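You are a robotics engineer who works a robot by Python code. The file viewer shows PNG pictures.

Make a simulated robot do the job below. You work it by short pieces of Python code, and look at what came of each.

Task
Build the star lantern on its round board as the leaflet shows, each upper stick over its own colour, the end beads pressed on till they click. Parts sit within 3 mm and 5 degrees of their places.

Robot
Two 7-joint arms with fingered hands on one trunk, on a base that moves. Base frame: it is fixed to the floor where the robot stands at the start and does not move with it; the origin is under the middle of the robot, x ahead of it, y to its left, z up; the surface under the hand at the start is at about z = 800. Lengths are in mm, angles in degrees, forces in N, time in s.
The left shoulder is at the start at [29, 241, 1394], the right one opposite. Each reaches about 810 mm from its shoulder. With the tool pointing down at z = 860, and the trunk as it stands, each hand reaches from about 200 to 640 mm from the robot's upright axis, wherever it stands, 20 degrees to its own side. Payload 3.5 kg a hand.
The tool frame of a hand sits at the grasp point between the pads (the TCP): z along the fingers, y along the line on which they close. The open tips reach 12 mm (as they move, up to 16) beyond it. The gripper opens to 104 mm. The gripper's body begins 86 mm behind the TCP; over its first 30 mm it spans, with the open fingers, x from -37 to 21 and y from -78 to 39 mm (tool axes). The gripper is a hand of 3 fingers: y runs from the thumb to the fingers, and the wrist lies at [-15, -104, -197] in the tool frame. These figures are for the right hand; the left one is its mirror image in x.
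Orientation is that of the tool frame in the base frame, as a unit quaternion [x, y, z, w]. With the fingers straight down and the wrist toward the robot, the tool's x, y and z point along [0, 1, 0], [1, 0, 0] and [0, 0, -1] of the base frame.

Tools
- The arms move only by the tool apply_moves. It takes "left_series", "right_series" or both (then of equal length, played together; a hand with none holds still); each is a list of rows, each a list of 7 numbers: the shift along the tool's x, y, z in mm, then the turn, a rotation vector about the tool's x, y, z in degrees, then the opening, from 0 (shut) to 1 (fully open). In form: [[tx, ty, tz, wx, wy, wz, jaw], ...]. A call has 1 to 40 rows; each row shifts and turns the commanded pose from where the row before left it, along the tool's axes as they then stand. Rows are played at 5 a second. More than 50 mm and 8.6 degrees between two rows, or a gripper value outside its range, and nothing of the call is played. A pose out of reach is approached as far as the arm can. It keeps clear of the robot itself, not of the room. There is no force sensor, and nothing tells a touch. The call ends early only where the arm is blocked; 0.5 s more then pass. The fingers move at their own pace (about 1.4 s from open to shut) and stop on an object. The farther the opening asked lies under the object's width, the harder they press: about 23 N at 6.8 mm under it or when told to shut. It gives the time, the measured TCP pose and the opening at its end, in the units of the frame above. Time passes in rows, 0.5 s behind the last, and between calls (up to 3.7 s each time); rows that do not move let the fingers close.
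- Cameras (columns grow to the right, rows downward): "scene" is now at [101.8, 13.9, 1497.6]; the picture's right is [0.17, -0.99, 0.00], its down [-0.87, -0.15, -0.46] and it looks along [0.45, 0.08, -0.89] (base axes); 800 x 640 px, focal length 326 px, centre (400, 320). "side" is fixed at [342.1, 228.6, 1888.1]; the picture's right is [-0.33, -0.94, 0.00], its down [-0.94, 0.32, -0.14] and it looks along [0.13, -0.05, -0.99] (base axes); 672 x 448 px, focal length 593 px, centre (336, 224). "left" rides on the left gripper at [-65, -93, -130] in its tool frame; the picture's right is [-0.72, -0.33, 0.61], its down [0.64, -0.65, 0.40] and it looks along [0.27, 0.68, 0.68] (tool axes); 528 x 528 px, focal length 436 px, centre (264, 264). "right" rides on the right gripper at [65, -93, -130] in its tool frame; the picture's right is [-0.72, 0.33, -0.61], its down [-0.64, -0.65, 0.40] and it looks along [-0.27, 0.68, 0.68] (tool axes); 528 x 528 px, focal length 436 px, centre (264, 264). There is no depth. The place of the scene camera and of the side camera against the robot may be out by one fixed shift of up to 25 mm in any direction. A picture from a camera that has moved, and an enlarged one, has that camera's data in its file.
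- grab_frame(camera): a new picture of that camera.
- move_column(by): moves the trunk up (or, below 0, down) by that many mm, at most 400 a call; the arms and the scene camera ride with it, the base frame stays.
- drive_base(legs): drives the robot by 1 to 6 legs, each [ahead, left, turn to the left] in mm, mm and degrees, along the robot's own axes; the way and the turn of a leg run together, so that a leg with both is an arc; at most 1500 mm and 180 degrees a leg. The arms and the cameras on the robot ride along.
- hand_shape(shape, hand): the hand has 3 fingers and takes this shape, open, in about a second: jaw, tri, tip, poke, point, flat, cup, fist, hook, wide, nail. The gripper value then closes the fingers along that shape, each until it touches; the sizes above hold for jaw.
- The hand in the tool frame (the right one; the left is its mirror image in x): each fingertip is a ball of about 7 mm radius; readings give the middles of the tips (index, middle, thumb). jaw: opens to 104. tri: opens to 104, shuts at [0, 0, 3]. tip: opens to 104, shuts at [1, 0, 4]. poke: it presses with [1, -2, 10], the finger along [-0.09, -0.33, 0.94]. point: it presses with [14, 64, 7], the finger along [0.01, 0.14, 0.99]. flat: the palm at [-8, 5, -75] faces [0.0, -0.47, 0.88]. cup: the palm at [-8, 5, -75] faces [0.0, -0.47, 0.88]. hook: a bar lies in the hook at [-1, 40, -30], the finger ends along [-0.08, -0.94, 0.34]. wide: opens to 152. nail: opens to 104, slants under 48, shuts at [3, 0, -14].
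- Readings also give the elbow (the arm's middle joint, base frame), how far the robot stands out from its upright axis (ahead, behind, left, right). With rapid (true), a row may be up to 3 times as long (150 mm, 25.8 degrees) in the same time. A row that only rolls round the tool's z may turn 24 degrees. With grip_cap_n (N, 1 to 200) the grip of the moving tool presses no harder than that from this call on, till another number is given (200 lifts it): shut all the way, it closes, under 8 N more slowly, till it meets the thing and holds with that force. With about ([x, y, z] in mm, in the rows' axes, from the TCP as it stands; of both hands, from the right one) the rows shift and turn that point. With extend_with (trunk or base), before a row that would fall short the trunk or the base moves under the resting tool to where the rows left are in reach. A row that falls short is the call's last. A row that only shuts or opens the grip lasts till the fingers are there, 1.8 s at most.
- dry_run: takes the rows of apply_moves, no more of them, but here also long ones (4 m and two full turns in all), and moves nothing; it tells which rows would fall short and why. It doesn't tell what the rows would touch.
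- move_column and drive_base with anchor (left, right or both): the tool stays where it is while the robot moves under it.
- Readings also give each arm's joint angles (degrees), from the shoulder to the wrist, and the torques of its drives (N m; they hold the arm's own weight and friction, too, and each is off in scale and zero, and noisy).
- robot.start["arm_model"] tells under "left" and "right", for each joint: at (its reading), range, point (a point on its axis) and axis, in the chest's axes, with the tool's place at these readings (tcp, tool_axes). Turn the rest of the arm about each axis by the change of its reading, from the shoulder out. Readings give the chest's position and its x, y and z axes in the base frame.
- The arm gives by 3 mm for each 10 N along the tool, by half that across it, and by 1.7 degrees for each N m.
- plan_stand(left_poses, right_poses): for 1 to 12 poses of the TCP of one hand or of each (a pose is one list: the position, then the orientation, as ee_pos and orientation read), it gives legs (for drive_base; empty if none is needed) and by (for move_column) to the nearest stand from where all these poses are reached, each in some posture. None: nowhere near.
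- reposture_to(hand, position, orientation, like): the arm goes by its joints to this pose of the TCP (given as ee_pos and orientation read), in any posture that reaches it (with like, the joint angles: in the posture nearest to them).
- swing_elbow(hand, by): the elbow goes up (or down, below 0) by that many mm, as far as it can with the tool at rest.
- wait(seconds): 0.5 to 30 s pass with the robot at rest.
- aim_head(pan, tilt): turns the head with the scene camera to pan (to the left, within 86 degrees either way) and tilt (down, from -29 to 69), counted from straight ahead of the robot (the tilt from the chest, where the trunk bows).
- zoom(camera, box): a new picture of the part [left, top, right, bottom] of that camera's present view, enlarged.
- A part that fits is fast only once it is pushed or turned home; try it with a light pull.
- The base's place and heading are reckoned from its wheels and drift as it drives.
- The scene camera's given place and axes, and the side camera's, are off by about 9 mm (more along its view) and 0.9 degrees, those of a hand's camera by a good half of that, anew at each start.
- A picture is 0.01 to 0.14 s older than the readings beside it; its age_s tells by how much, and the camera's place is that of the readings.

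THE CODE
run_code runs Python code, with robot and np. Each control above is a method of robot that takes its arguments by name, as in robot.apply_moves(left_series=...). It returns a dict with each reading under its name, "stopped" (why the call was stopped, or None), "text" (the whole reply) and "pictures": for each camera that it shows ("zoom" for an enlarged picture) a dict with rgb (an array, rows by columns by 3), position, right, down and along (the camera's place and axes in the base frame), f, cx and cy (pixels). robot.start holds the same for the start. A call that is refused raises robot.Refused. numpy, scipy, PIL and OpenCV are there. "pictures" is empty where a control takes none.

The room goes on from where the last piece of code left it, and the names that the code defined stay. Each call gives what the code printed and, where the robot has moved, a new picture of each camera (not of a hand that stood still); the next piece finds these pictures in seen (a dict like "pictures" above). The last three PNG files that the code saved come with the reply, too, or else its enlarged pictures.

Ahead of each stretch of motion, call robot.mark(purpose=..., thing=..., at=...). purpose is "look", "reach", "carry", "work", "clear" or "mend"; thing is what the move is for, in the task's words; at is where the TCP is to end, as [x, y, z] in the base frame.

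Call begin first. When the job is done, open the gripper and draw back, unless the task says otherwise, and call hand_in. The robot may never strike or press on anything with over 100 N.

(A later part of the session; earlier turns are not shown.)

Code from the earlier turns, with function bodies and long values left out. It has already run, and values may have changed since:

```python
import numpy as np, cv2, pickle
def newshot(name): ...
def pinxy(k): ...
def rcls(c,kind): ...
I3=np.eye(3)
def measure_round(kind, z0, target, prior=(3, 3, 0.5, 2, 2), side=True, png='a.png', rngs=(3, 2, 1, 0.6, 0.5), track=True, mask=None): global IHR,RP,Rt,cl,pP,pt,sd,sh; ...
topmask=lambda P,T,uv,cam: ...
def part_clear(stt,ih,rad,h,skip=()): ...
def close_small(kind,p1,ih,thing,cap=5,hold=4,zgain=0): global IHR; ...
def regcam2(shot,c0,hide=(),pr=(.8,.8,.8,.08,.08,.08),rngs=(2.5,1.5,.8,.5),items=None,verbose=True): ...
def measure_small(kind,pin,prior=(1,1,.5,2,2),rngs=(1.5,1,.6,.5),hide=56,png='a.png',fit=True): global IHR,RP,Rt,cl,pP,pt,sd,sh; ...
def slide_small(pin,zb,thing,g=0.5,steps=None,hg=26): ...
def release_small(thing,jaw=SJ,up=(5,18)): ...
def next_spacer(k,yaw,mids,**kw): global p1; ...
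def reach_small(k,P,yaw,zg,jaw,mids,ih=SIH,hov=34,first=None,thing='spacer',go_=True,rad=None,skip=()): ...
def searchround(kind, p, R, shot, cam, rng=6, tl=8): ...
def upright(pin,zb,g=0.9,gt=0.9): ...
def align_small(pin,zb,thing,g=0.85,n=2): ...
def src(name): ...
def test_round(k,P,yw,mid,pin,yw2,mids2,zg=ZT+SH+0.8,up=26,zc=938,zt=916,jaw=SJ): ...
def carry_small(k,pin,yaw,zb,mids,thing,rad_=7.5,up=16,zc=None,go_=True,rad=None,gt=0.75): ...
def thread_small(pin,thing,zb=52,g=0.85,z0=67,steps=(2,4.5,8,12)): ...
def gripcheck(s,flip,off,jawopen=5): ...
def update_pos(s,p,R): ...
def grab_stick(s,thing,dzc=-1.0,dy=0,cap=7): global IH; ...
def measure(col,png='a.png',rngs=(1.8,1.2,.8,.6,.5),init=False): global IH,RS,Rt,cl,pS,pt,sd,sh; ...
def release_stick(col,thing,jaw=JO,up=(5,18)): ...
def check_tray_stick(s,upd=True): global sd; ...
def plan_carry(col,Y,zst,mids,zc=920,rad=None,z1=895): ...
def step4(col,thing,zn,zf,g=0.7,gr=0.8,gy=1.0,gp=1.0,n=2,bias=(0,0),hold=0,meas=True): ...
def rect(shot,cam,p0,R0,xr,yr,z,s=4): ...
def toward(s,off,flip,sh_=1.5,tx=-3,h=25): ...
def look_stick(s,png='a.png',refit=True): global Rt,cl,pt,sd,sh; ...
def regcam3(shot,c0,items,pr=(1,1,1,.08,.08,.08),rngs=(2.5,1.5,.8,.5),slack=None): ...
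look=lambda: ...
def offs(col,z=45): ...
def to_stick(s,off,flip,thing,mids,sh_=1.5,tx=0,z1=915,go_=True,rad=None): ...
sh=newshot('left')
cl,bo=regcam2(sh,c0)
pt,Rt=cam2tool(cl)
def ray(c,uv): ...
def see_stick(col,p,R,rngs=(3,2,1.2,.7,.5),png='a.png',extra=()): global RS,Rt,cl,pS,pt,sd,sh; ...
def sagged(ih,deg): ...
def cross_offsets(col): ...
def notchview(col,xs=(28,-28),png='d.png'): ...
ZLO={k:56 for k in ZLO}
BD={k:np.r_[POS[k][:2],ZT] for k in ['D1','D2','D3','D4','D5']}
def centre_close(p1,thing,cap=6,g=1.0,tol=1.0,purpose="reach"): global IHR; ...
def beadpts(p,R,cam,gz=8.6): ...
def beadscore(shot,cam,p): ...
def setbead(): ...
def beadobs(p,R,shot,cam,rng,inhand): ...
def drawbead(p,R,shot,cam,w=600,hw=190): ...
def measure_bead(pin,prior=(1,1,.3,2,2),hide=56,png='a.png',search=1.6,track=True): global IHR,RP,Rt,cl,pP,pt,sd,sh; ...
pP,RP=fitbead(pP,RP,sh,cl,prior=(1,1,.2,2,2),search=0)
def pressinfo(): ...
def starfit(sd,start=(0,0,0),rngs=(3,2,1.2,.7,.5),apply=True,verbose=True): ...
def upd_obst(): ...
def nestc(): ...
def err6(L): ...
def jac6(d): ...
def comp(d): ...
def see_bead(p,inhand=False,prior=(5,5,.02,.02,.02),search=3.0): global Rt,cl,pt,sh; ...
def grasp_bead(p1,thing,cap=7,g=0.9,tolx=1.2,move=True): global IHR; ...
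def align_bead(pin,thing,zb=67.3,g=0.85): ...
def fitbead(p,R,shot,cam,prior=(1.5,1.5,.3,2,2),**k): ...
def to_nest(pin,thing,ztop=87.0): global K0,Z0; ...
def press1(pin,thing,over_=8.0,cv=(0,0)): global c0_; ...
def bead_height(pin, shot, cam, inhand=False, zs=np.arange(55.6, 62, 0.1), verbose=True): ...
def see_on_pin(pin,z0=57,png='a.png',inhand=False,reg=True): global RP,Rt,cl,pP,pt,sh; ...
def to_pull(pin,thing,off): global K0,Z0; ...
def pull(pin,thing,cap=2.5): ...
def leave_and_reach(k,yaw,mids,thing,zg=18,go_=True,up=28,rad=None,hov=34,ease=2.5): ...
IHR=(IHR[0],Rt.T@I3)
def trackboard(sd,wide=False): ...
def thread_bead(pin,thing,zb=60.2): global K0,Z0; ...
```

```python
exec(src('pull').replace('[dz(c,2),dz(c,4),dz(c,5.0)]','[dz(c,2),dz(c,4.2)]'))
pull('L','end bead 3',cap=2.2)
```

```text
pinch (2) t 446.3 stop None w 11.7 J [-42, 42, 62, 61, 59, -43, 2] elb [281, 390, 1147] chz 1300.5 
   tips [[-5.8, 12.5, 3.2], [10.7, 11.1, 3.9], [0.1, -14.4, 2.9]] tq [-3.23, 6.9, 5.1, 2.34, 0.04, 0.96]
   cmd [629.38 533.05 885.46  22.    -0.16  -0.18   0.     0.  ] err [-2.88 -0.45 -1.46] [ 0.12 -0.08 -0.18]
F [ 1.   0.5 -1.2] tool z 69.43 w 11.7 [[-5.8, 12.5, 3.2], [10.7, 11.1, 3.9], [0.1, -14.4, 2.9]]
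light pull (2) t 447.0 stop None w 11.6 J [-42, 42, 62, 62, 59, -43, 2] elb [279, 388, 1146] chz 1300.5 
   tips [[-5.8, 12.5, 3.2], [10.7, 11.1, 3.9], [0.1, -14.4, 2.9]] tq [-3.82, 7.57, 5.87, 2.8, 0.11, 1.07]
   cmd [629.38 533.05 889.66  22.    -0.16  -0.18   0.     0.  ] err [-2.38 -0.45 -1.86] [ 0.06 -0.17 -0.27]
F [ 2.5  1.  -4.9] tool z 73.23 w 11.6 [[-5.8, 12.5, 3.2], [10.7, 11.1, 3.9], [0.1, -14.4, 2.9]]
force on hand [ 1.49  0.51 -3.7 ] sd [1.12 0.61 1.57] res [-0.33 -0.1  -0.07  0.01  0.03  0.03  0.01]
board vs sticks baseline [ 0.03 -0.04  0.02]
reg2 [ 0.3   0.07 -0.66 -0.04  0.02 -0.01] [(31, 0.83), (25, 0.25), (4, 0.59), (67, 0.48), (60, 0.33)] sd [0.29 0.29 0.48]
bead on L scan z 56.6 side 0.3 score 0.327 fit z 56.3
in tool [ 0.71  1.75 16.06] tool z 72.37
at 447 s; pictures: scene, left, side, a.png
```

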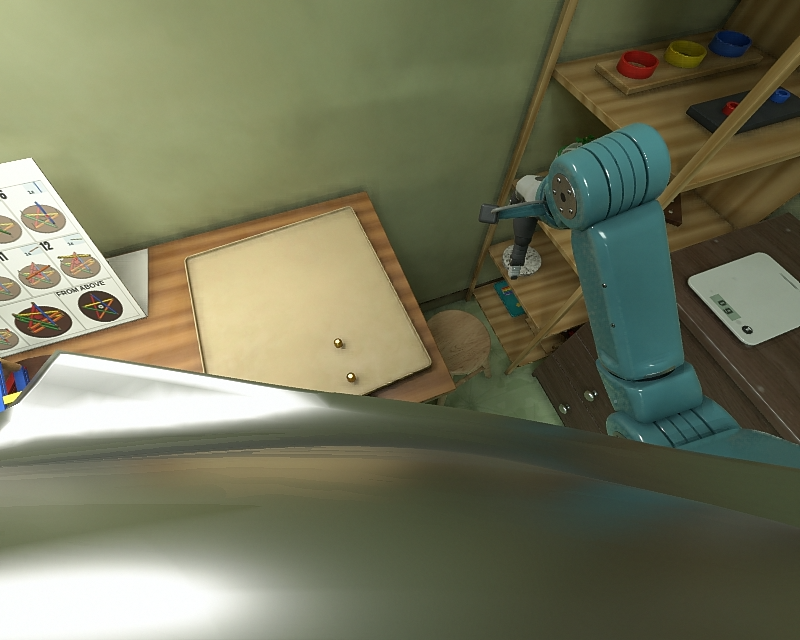

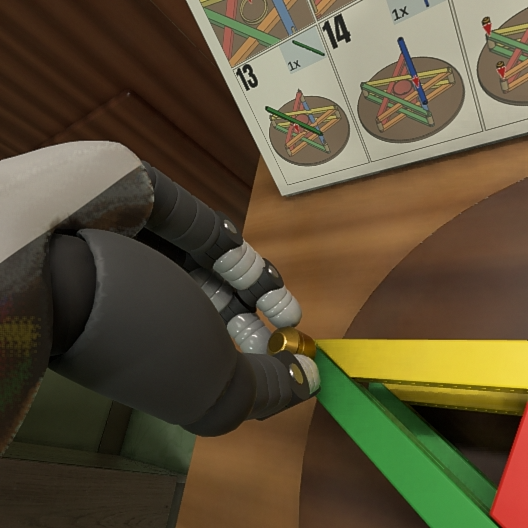

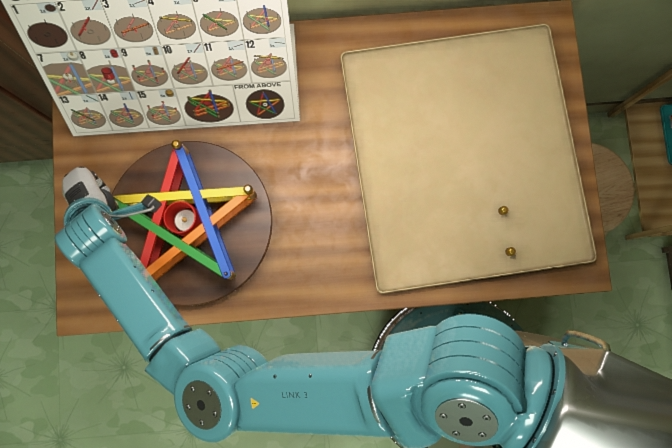

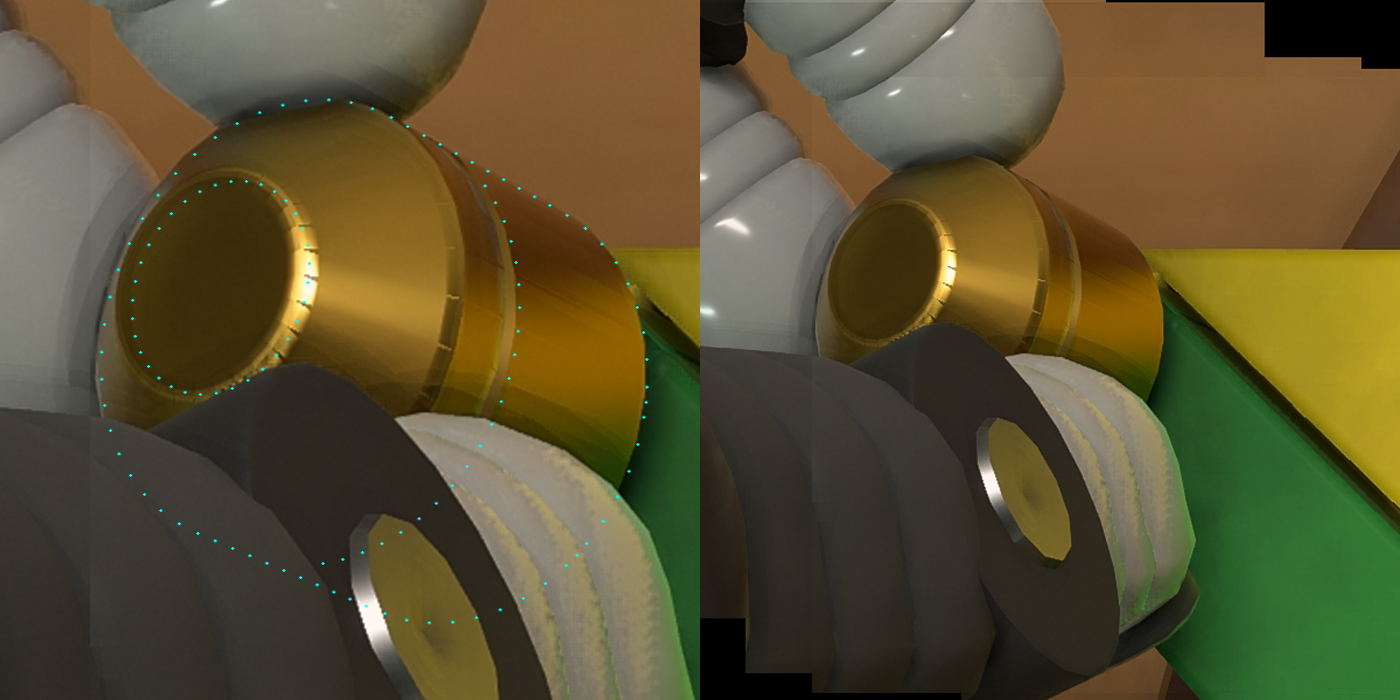

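```python
BEADED=['T','R','L']; ZLO['L']=70; upd_obst()
stt=leave_and_reach('D3',-8,[(495,150,914,2)],'end bead 4',zg=19,up=29,ease=0.5)
p1,R1=see_bead(BD['D3'])
sd=newshot('side'); trackboard(sd)
```

```text
{'R': 14, 'shade': 28} 22 every row is in reach
toD3 (22) t 452.6 stop None w 29.9 J [-6, 13, -34, 115, -31, -88, 72] elb [239, 188, 1002] chz 1298.8 
   tips [[-6.2, 22.0, 5.3], [11.4, 21.8, 4.4], [0.0, -23.7, 3.0]] tq [2.04, -0.4, 0.71, 4.84, -0.55, 0.51]
   cmd [ 384.01 -113.14  822.95   -8.      0.      0.      0.      0.29] err [ 0.19 -2.16 -0.65] [-0.25 -0.06 -0.46]
bead fit [(64, -0.18), (20, -0.27), (20, -0.02)] mad 0.25 x [ 1.02 -0.7   0.    0.    0.  ] sd [0.03 0.02 0.02 0.02 0.02]
moved [ 1.02 -0.7   0.  ] in tool [ 3.36  0.9  17.59] axis [ 0. -0.] [[-6.2, 22.0, 5.3], [11.4, 21.8, 4.4], [0.0, -23.7, 3.0]]
board vs sticks baseline [-0.02 -0.02  0.02]
at 453 s; pictures: scene, left, side, a.png
```

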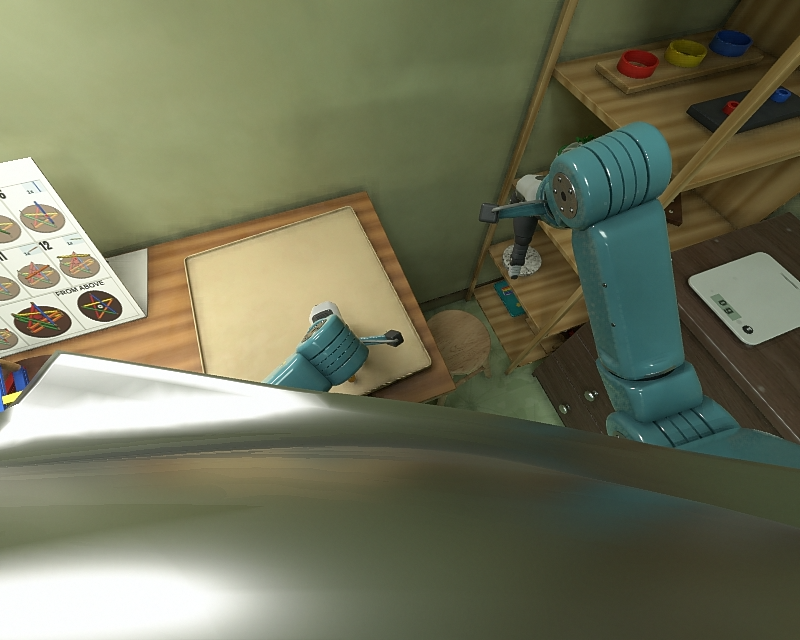

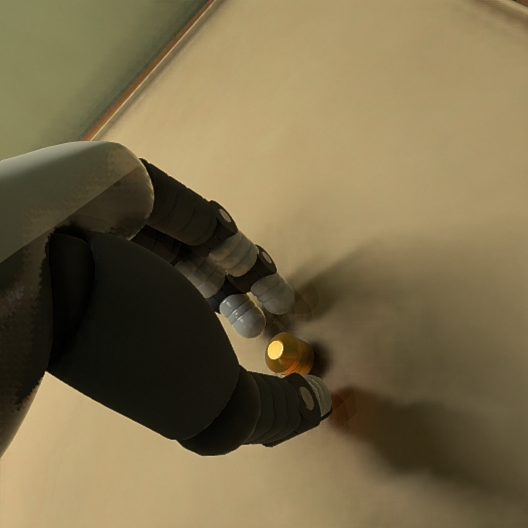

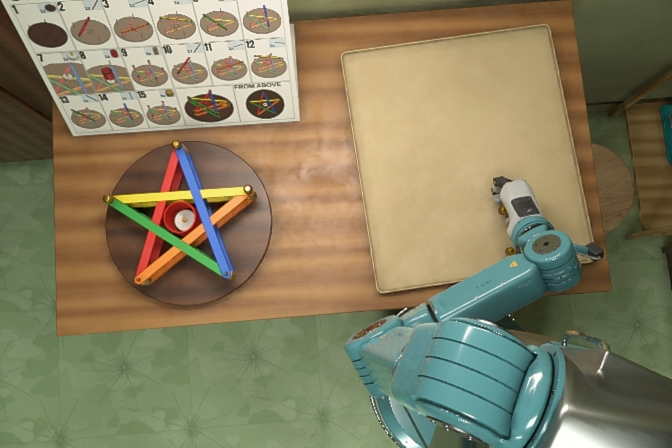

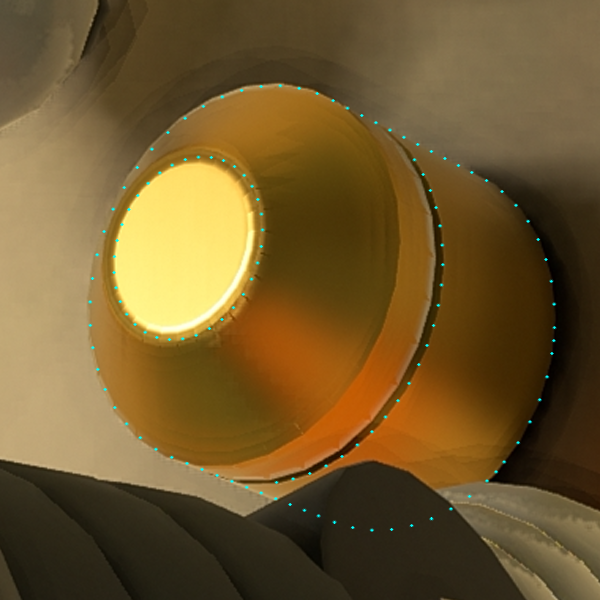

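```python
BIH=np.array([1.4,1.1,13.4]); p1=grasp_bead(p1,'end bead 4')
```

```text
down (2) t 453.5 stop None w 25.4 J [-7, 13, -34, 114, -31, -87, 72] elb [238, 191, 1001] chz 1298.8 
   tips [[-5.9, 19.1, 4.7], [11.4, 20.5, 3.6], [0.3, -17.7, 2.7]] tq [2.26, 0.33, 0.63, 4.86, -0.56, 0.35]
   cmd [ 384.08 -111.38  818.76   -8.      0.      0.      0.      0.24] err [-0.18 -1.82 -2.16] [-0.17 -0.15 -0.46]
bead fit [(43, -0.06), (20, -0.48), (16, 0.04)] mad 0.32 x [-0.71  0.8  -0.    0.   -0.  ] sd [0.04 0.03 0.02 0.02 0.02]
moved [-0.71  0.8  -0.  ] in tool [ 1.02  0.51 12.77] axis [-0. -0.] [[-5.9, 19.1, 4.7], [11.4, 20.5, 3.6], [0.3, -17.7, 2.7]]
force on hand [ 0.09 -0.83 -0.42] sd [0.71 0.57 1.16] res [ 0.41  0.53 -0.19  0.05  0.05  0.   -0.02]
close (3) t 454.9 stop None w 7.0 J [-7, 13, -34, 115, -31, -87, 72] elb [238, 191, 1001] chz 1298.8 
   tips [[-7.9, 10.1, 4.7], [11.6, 10.5, 4.0], [0.1, -13.4, 2.4]] tq [1.99, -0.11, 0.68, 4.38, -0.6, 0.2]
   cmd [ 384.08 -111.38  818.76   -8.      0.      0.      0.      0.  ] err [-0.28 -1.92 -1.76] [-0.17 -0.15 -0.46]
bead fit [(38, -0.15), (18, -0.3), (10, 0.06)] mad 0.3 x [ 0.82  0.9   0.01  0.38 -1.28] sd [0.09 0.04 0.1  0.33 0.51]
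moved [1.02 0.96 0.01] in tool [ 2.24  1.52 13.13] axis [-1.3 -0.4] [[-7.9, 10.1, 4.7], [11.6, 10.5, 4.0], [0.1, -13.4, 2.4]]
nest [ 2.1  0.4 13.9]
at 455 s; pictures: scene, left, side, a.png
```

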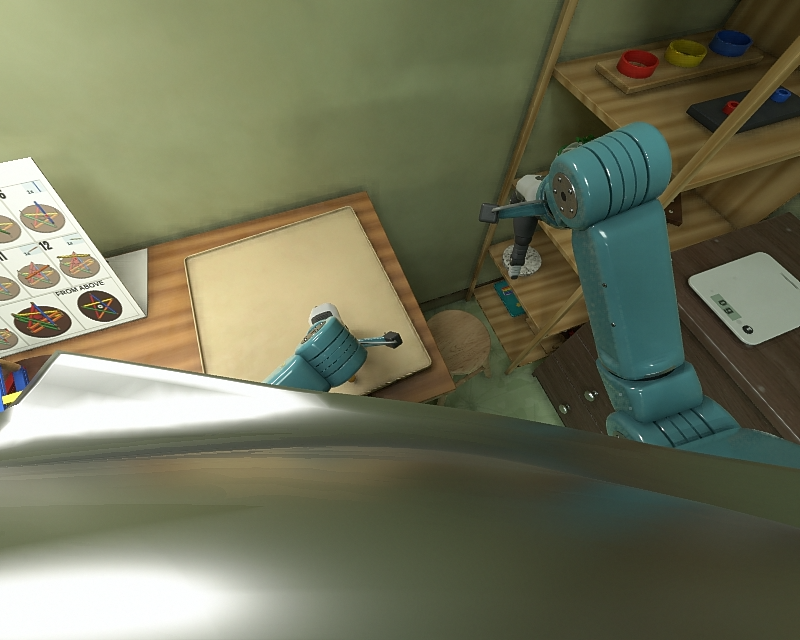

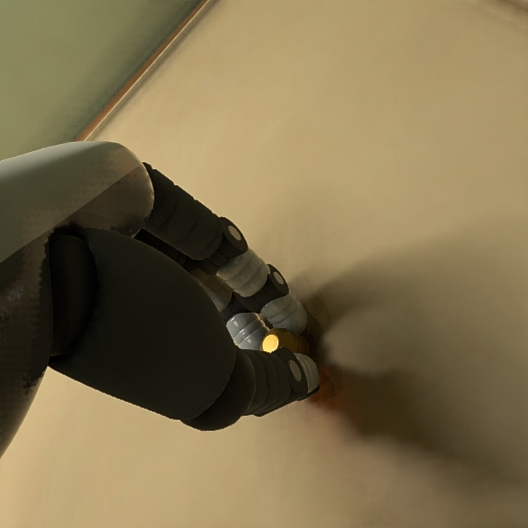

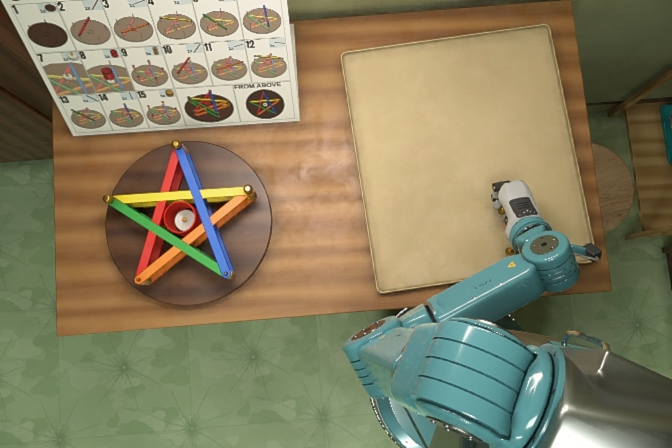

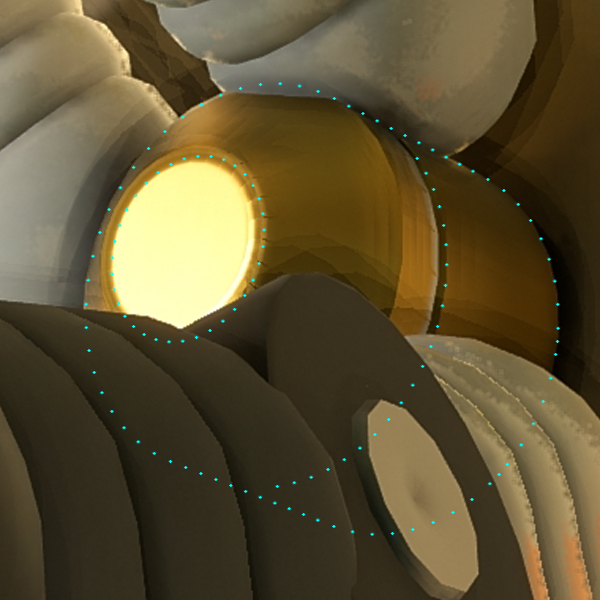

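```python
IHR=(IHR[0],Rt.T@I3)
stt=carry_small('D3','BL',0,71.2,[(465,110,908,-5)],'end bead 4',rad_=8,up=26,zc=915,rad=[12,100,13])
measure_bead('BL',search=2.6,prior=(1.5,1.5,.3,2,2))
```

```text
part clear {'BL': 5}
clear {'BL': 5, 'BR': 33, 'D4': 33}
21 every row is in reach [479.38 526.37 899.19   0.    -0.11  -0.18   0.     0.  ]
carryD3 (21) t 459.6 stop None w 6.7 J [-50, 18, 79, 81, 79, -55, -40] elb [150, 374, 1130] chz 1299.2 
   tips [[-7.6, 9.1, 4.1], [10.9, 9.3, 2.8], [-0.6, -11.5, 3.3]] tq [-6.46, 4.85, 5.62, 2.67, 0.5, 0.52]
   cmd [479.38 526.37 899.19   0.    -0.11  -0.18   0.     0.  ] err [-2.48 -0.97 -1.59] [-0.22  0.18 -0.32]
board vs sticks baseline [ 0.02 -0.04  0.03]
reg2 [ 0.47  1.31  1.03  0.05  0.01 -0.01] [(75, 0.5), (81, 0.7), (14, 0.51), (86, 0.62), (22, 0.33), (196, 0.47), (144, 0.55), (134, 0.25), (146, 0.33), (83, 0.18)] sd [0.26 0.21 0.18]
bead fit [(31, -0.07), (6, -0.17), (7, -0.02)] mad 0.42 x [ 0.38  1.39  0.06 -0.3  -0.18] sd [0.22 0.13 0.28 0.4  0.79]
in hand [ 3.58  1.94 13.07] tool-cmd [-2.48 -0.52 -3.05] | bottom err [-2.02  0.87] z 68.22 axis [-0.44  0.06]
at 460 s; pictures: scene, left, side, a.png
```

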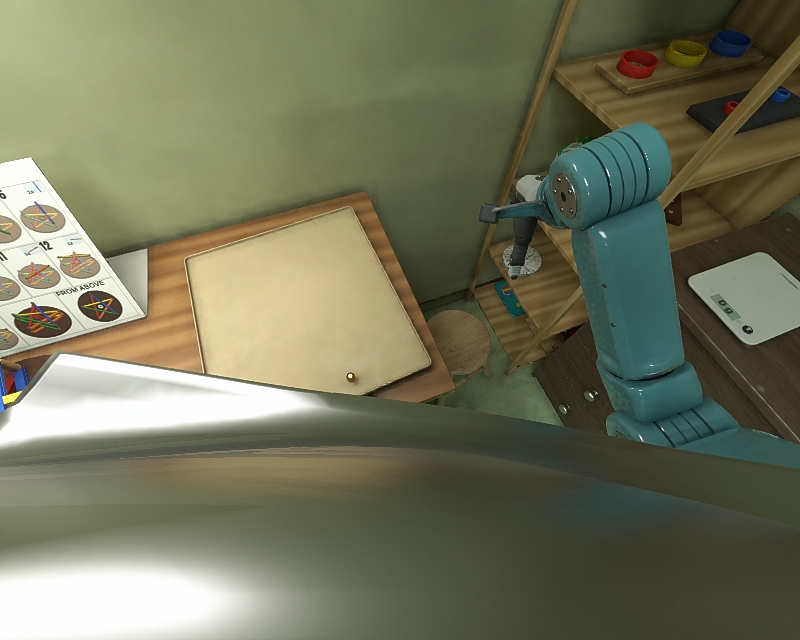

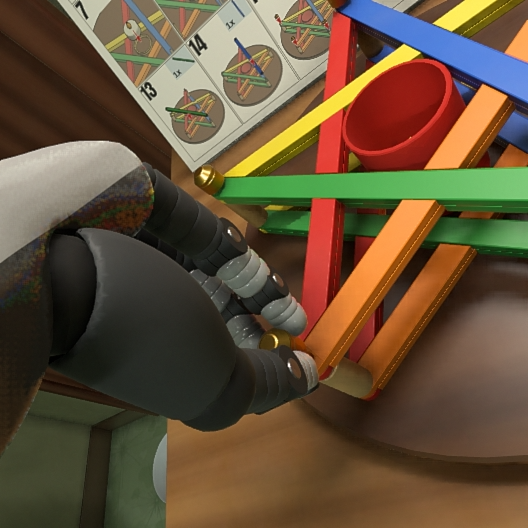

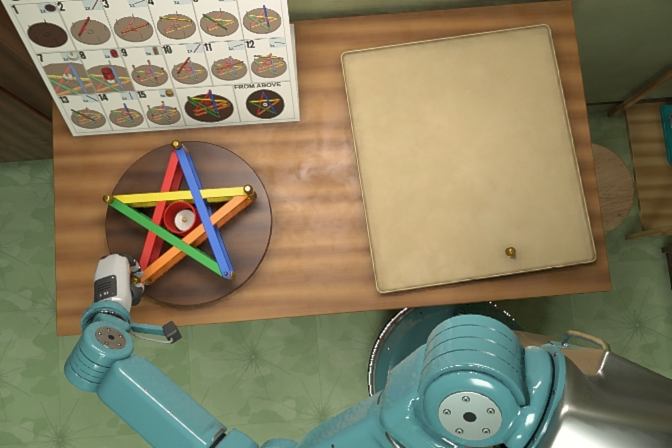

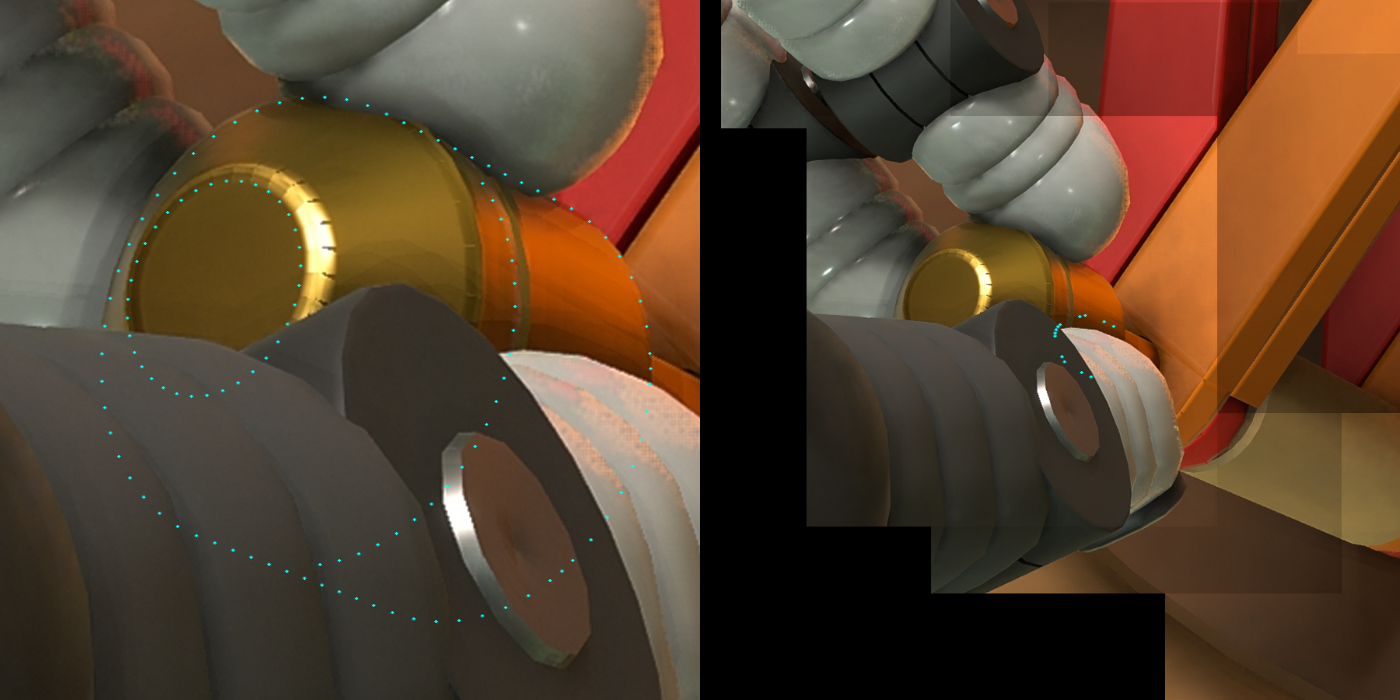

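```python
align_bead('BL','end bead 4',zb=67.4)
if np.linalg.norm(pP[:2]-pinxy('BL'))<0.8: F=thread_bead('BL','end bead 4')
```

```text
align (2) t 460.2 stop None w 6.7 J [-50, 18, 78, 80, 79, -55, -39] elb [149, 372, 1129] chz 1299.2 
   tips [[-7.6, 9.1, 4.1], [10.9, 9.3, 2.8], [-0.6, -11.5, 3.3]] tq [-6.38, 4.73, 5.17, 2.87, 0.31, 0.74]
   cmd [481.1  525.63 898.37   0.    -0.11  -0.18   0.     0.  ] err [-3.2   0.47 -2.17] [-0.14  0.09 -0.32]
force on hand [-1.23 -0.67  1.61] sd [0.79 0.47 1.15] res [-0.23 -0.25 -0.22  0.37 -0.1   0.05  0.06]
reg2 [-0.44  0.59  0.4   0.09 -0.05 -0.03] [(72, 0.55), (78, 0.72), (16, 0.35), (86, 0.64), (19, 0.29), (200, 0.45), (143, 0.54), (134, 0.32), (145, 0.35), (83, 0.2)] sd [0.25 0.21 0.18]
bead fit [(29, 0.19), (7, 0.55), (7, -0.08)] mad 0.66 x [-0.23  0.08 -0.1  -0.06  1.62] sd [0.22 0.13 0.28 0.45 0.83]
in hand [ 3.62  1.45 13.17] tool-cmd [-1.86  0.38 -2.19] | bottom err [-0.17  1.04] z 68.15 axis [1.17 0.42]
at 460 s; pictures: scene, side, a.png
```

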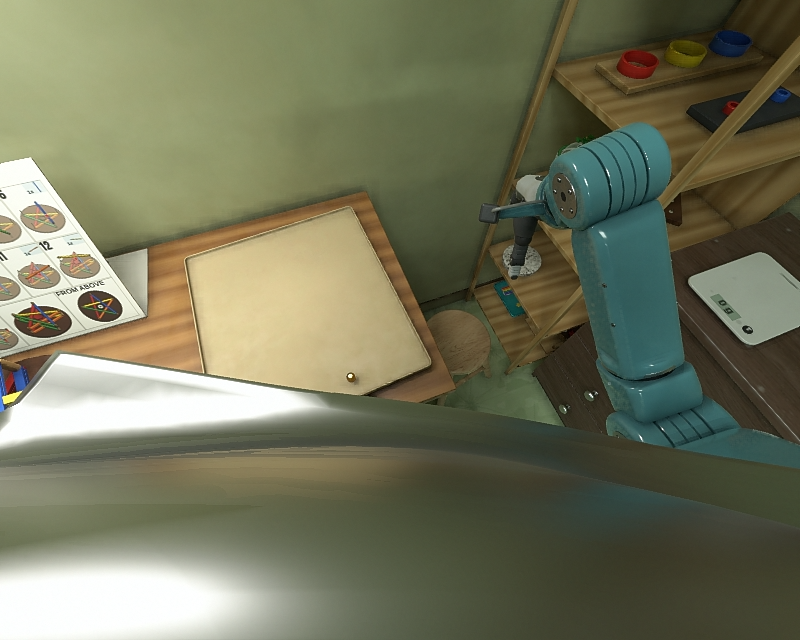

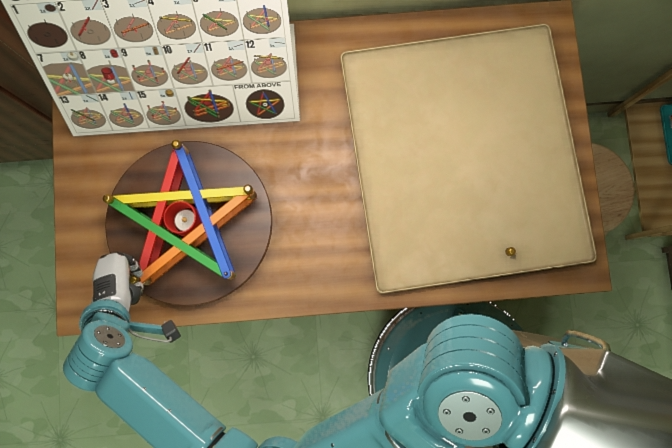

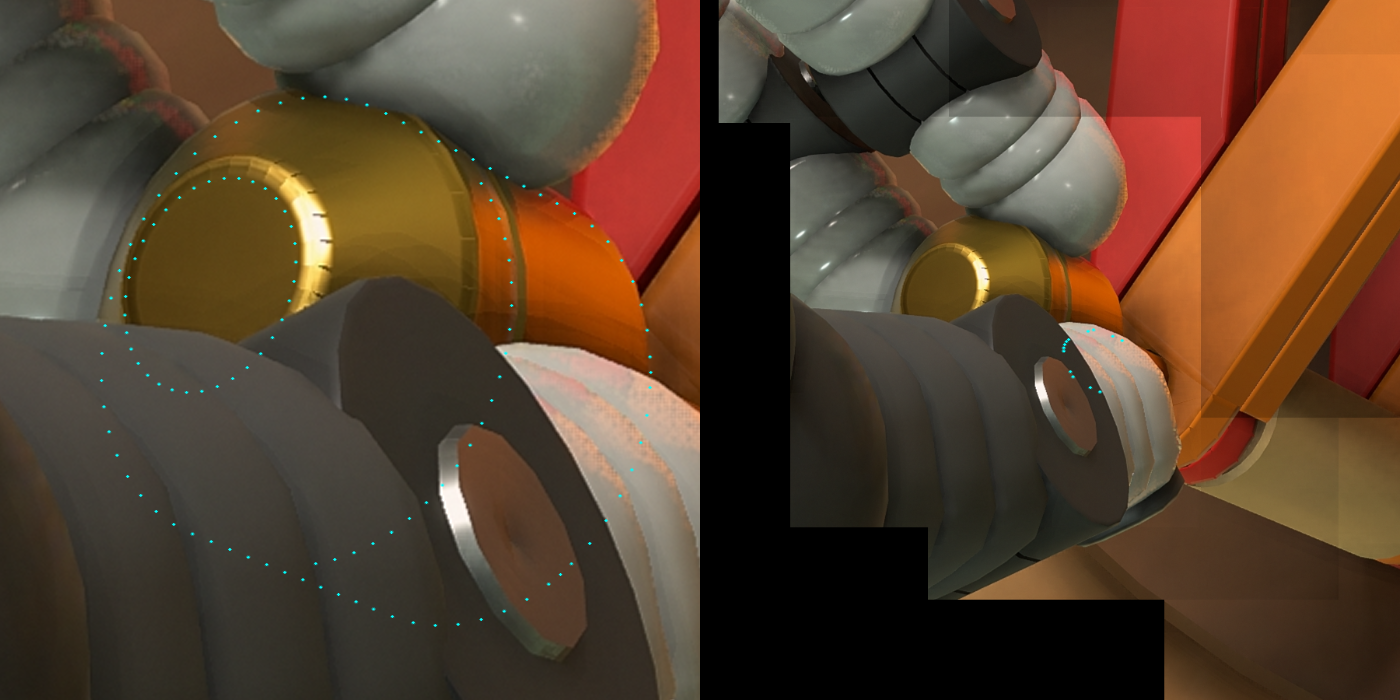

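```python
F=thread_bead('BL','end bead 4',zb=60.4)
```

```text
thread (3) t 461.1 stop None w 6.8 J [-49, 18, 78, 80, 78, -54, -40] elb [149, 372, 1124] chz 1299.3 
   tips [[-7.6, 9.1, 4.1], [11.6, 9.4, 3.2], [-0.6, -11.5, 3.3]] tq [-6.33, 3.88, 4.57, 2.37, 0.36, 0.05]
   cmd [481.24 524.8  890.62   0.    -0.11  -0.18   0.     0.  ] err [-2.54 -0.5  -0.52] [-0.3   0.09 -0.32]
F [2.3 1.7 0.3] tool z 75.22 w 6.8 [[-7.6, 9.1, 4.1], [11.6, 9.4, 3.2], [-0.6, -11.5, 3.3]]
reg2 [ 0.86  0.91  0.72  0.03  0.   -0.01] [(74, 0.5), (80, 0.63), (16, 0.46), (86, 0.62), (21, 0.37), (180, 0.47), (142, 0.48), (127, 0.34), (147, 0.32), (82, 0.2)] sd [0.25 0.2  0.19]
bead fit [(30, -0.04), (10, 0.03), (7, -0.08)] mad 0.54 x [ 0.37  0.41 -0.09  1.72  1.92] sd [0.37 0.22 0.48 0.48 0.83]
in hand [ 4.26  1.49 13.25] tool-cmd [-1.98 -0.29 -2.88] | bottom err [-0.11  0.19] z 59.65 axis [ 3.26 -1.09]
at 461 s; pictures: scene, left, side, a.png
```

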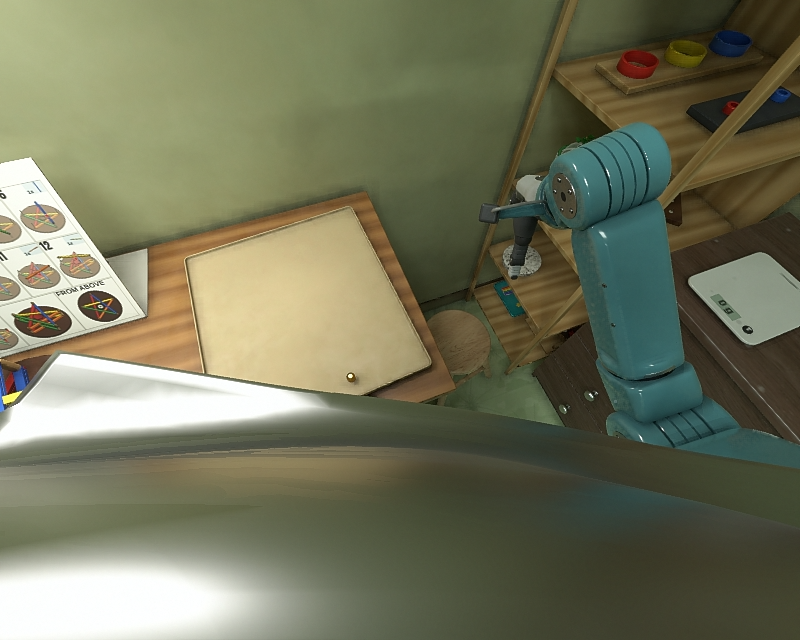

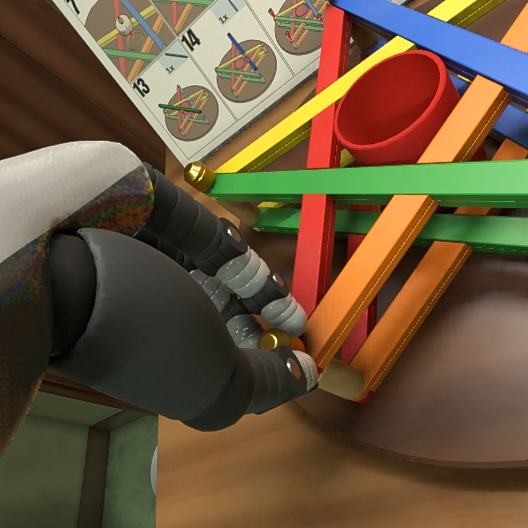

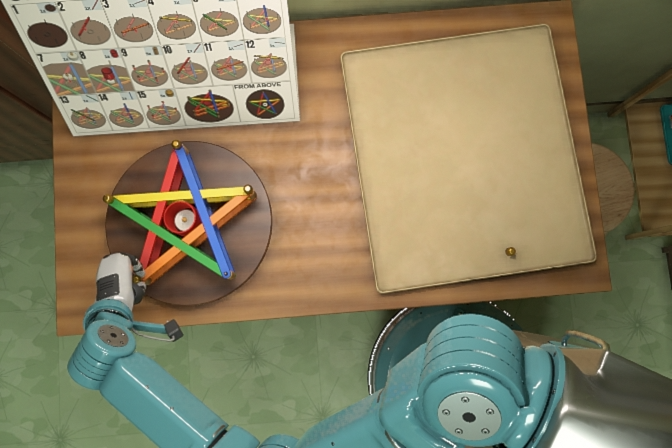

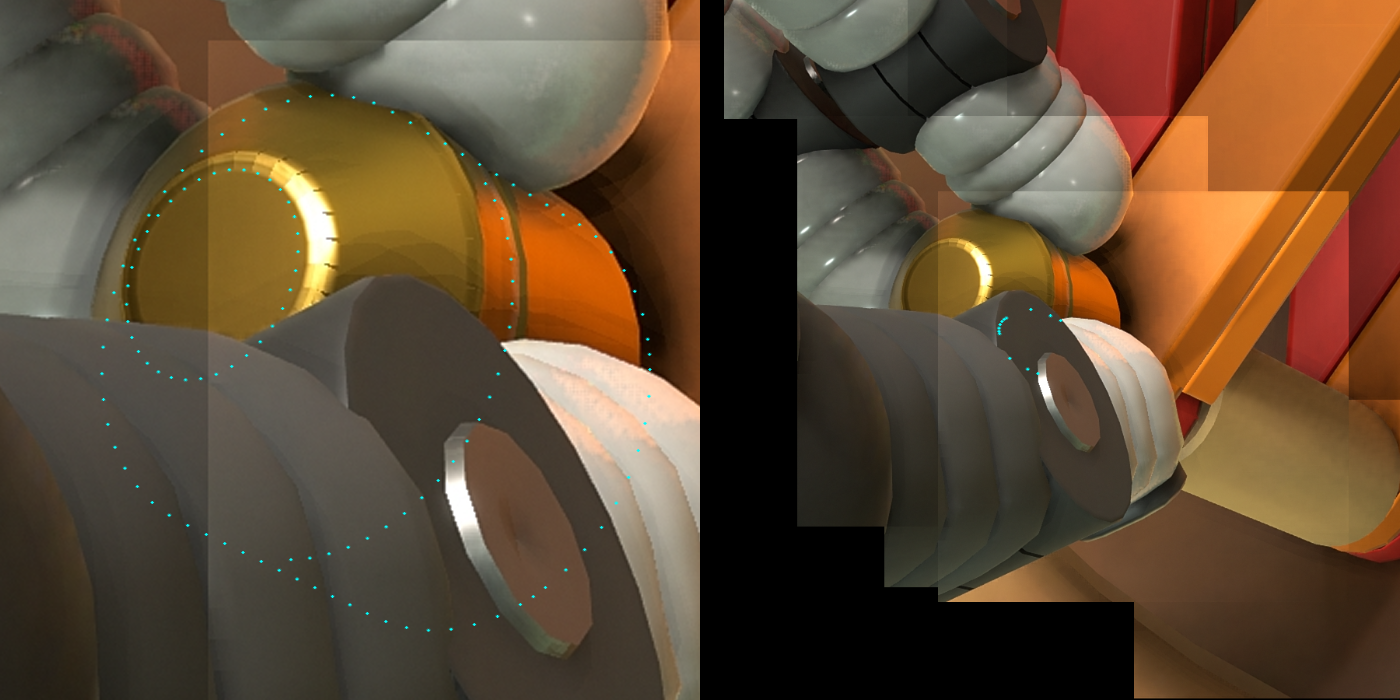

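```python
to_nest('BL','end bead 4',ztop=87.0)
```

```text
nest (5) t 464.6 stop None w 0.0 J [-51, 18, 79, 81, 79, -55, -39] elb [149, 375, 1128] chz 1299.2 
   tips [[-5.9, 4.4, 5.2], [11.4, 5.6, 4.3], [0.2, -4.7, 3.4]] tq [-6.73, 3.97, 5.41, 2.72, 0.4, 0.64]
   cmd [479.72 526.25 904.24   0.    -0.11  -0.18   0.     0.  ] err [-3.62 -0.35 -2.24] [-0.22  0.18 -0.16]
reg2 [-0.03 -0.09  1.53  0.1  -0.04 -0.04] [(79, 0.57), (78, 0.72), (18, 0.62), (84, 0.65), (21, 0.3), (202, 0.47), (156, 0.53), (133, 0.27), (145, 0.36), (84, 0.2)] sd [0.25 0.21 0.17]
bead on BL scan z 57.7 side 0.2 score 0.239 fit z 57.64
in tool [ 2.68  3.14 28.1 ] tool z 85.72
nest [2.8 3.7 8.8] tool-cmd [-1.95 -0.47 -3.66]
at 465 s; pictures: scene, left, side, a.png
```

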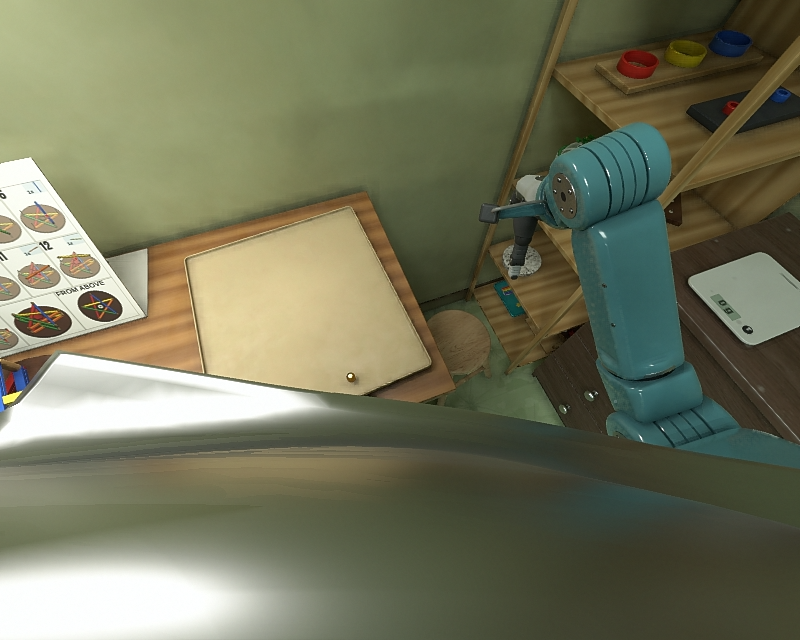

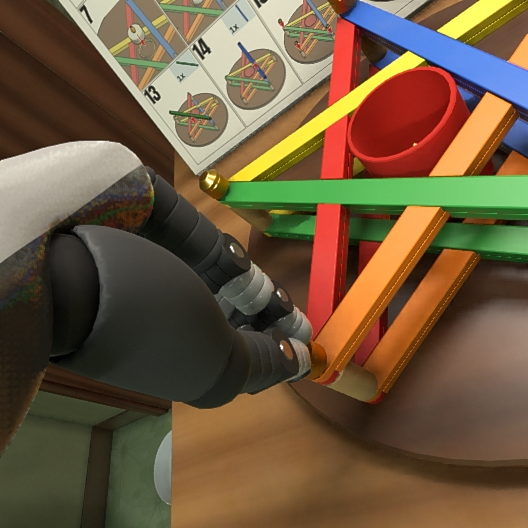

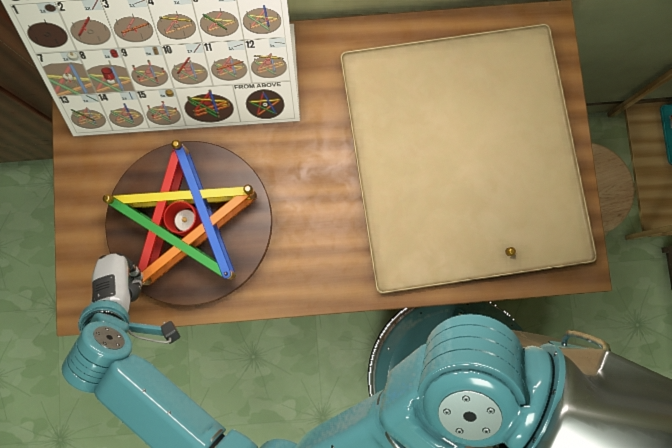

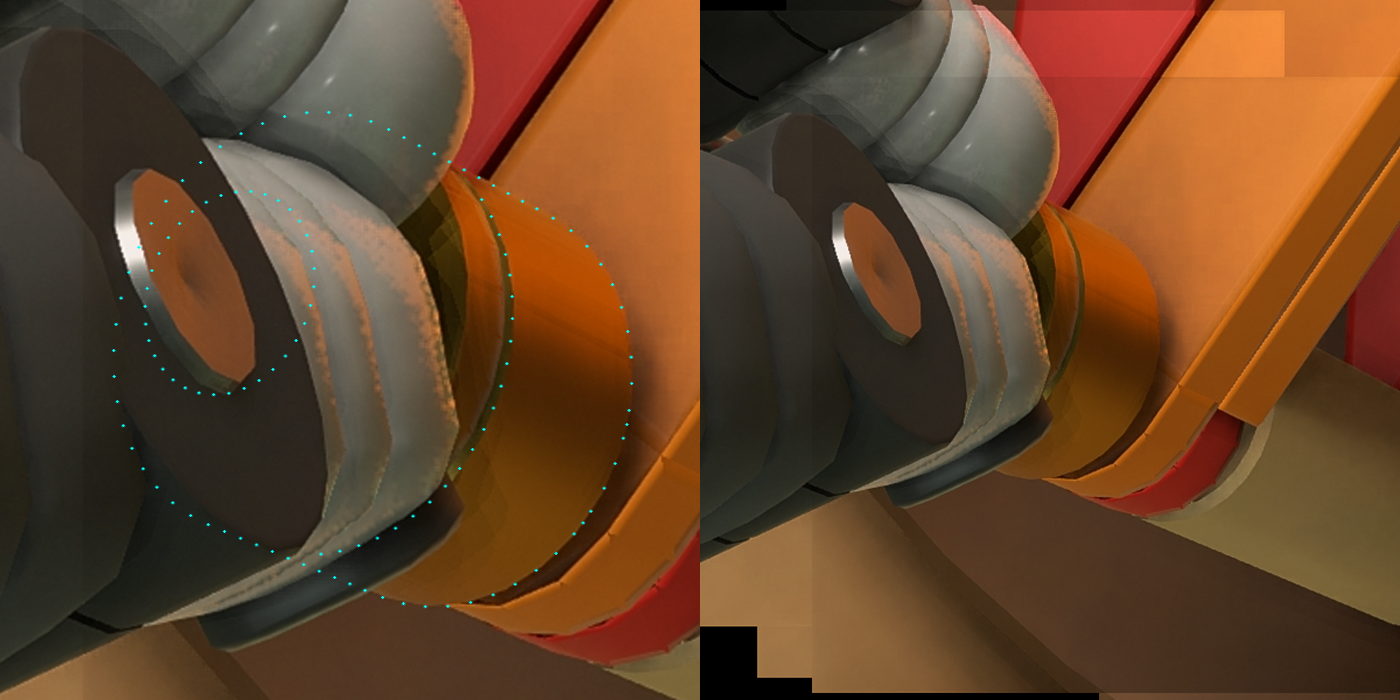

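```python
F=press1('BL','end bead 4',over_=10.0,cv=(0.05,0.07))
```

```text
press (4) t 465.7 stop None w 0.0 J [-50, 19, 78, 79, 79, -55, -40] elb [152, 374, 1130] chz 1300.9 
   tips [[-7.5, 4.7, 4.4], [10.6, 2.5, 1.5], [1.4, -4.6, 2.9]] tq [-5.04, 2.5, 0.16, 0.77, -0.36, -0.7]
   cmd [480.21 527.   891.31   0.    -0.11  -0.18   0.     0.  ] err [-1.21 -0.8   5.79] [-0.54  0.18 -0.24]
F [-0.8  2.1 13.7] tool z 80.82 w 0.0 [[-7.5, 4.7, 4.4], [10.6, 2.5, 1.5], [1.4, -4.6, 2.9]]
board vs sticks baseline [ 0.02 -0.04  0.03]
reg2 [ 0.1   0.68  1.31  0.07 -0.05 -0.04] [(72, 0.56), (76, 0.66), (16, 0.55), (81, 0.59), (17, 0.32), (196, 0.48), (152, 0.51), (129, 0.24), (145, 0.34), (81, 0.19)] sd [0.24 0.21 0.17]
bead on BL scan z 56.9 side 0.2 score 0.232 fit z 56.87
in tool [ 1.29  0.91 23.69] tool z 80.55
tool-cmd [-0.37  0.23  4.1 ]
at 466 s; pictures: scene, left, side, a.png
```

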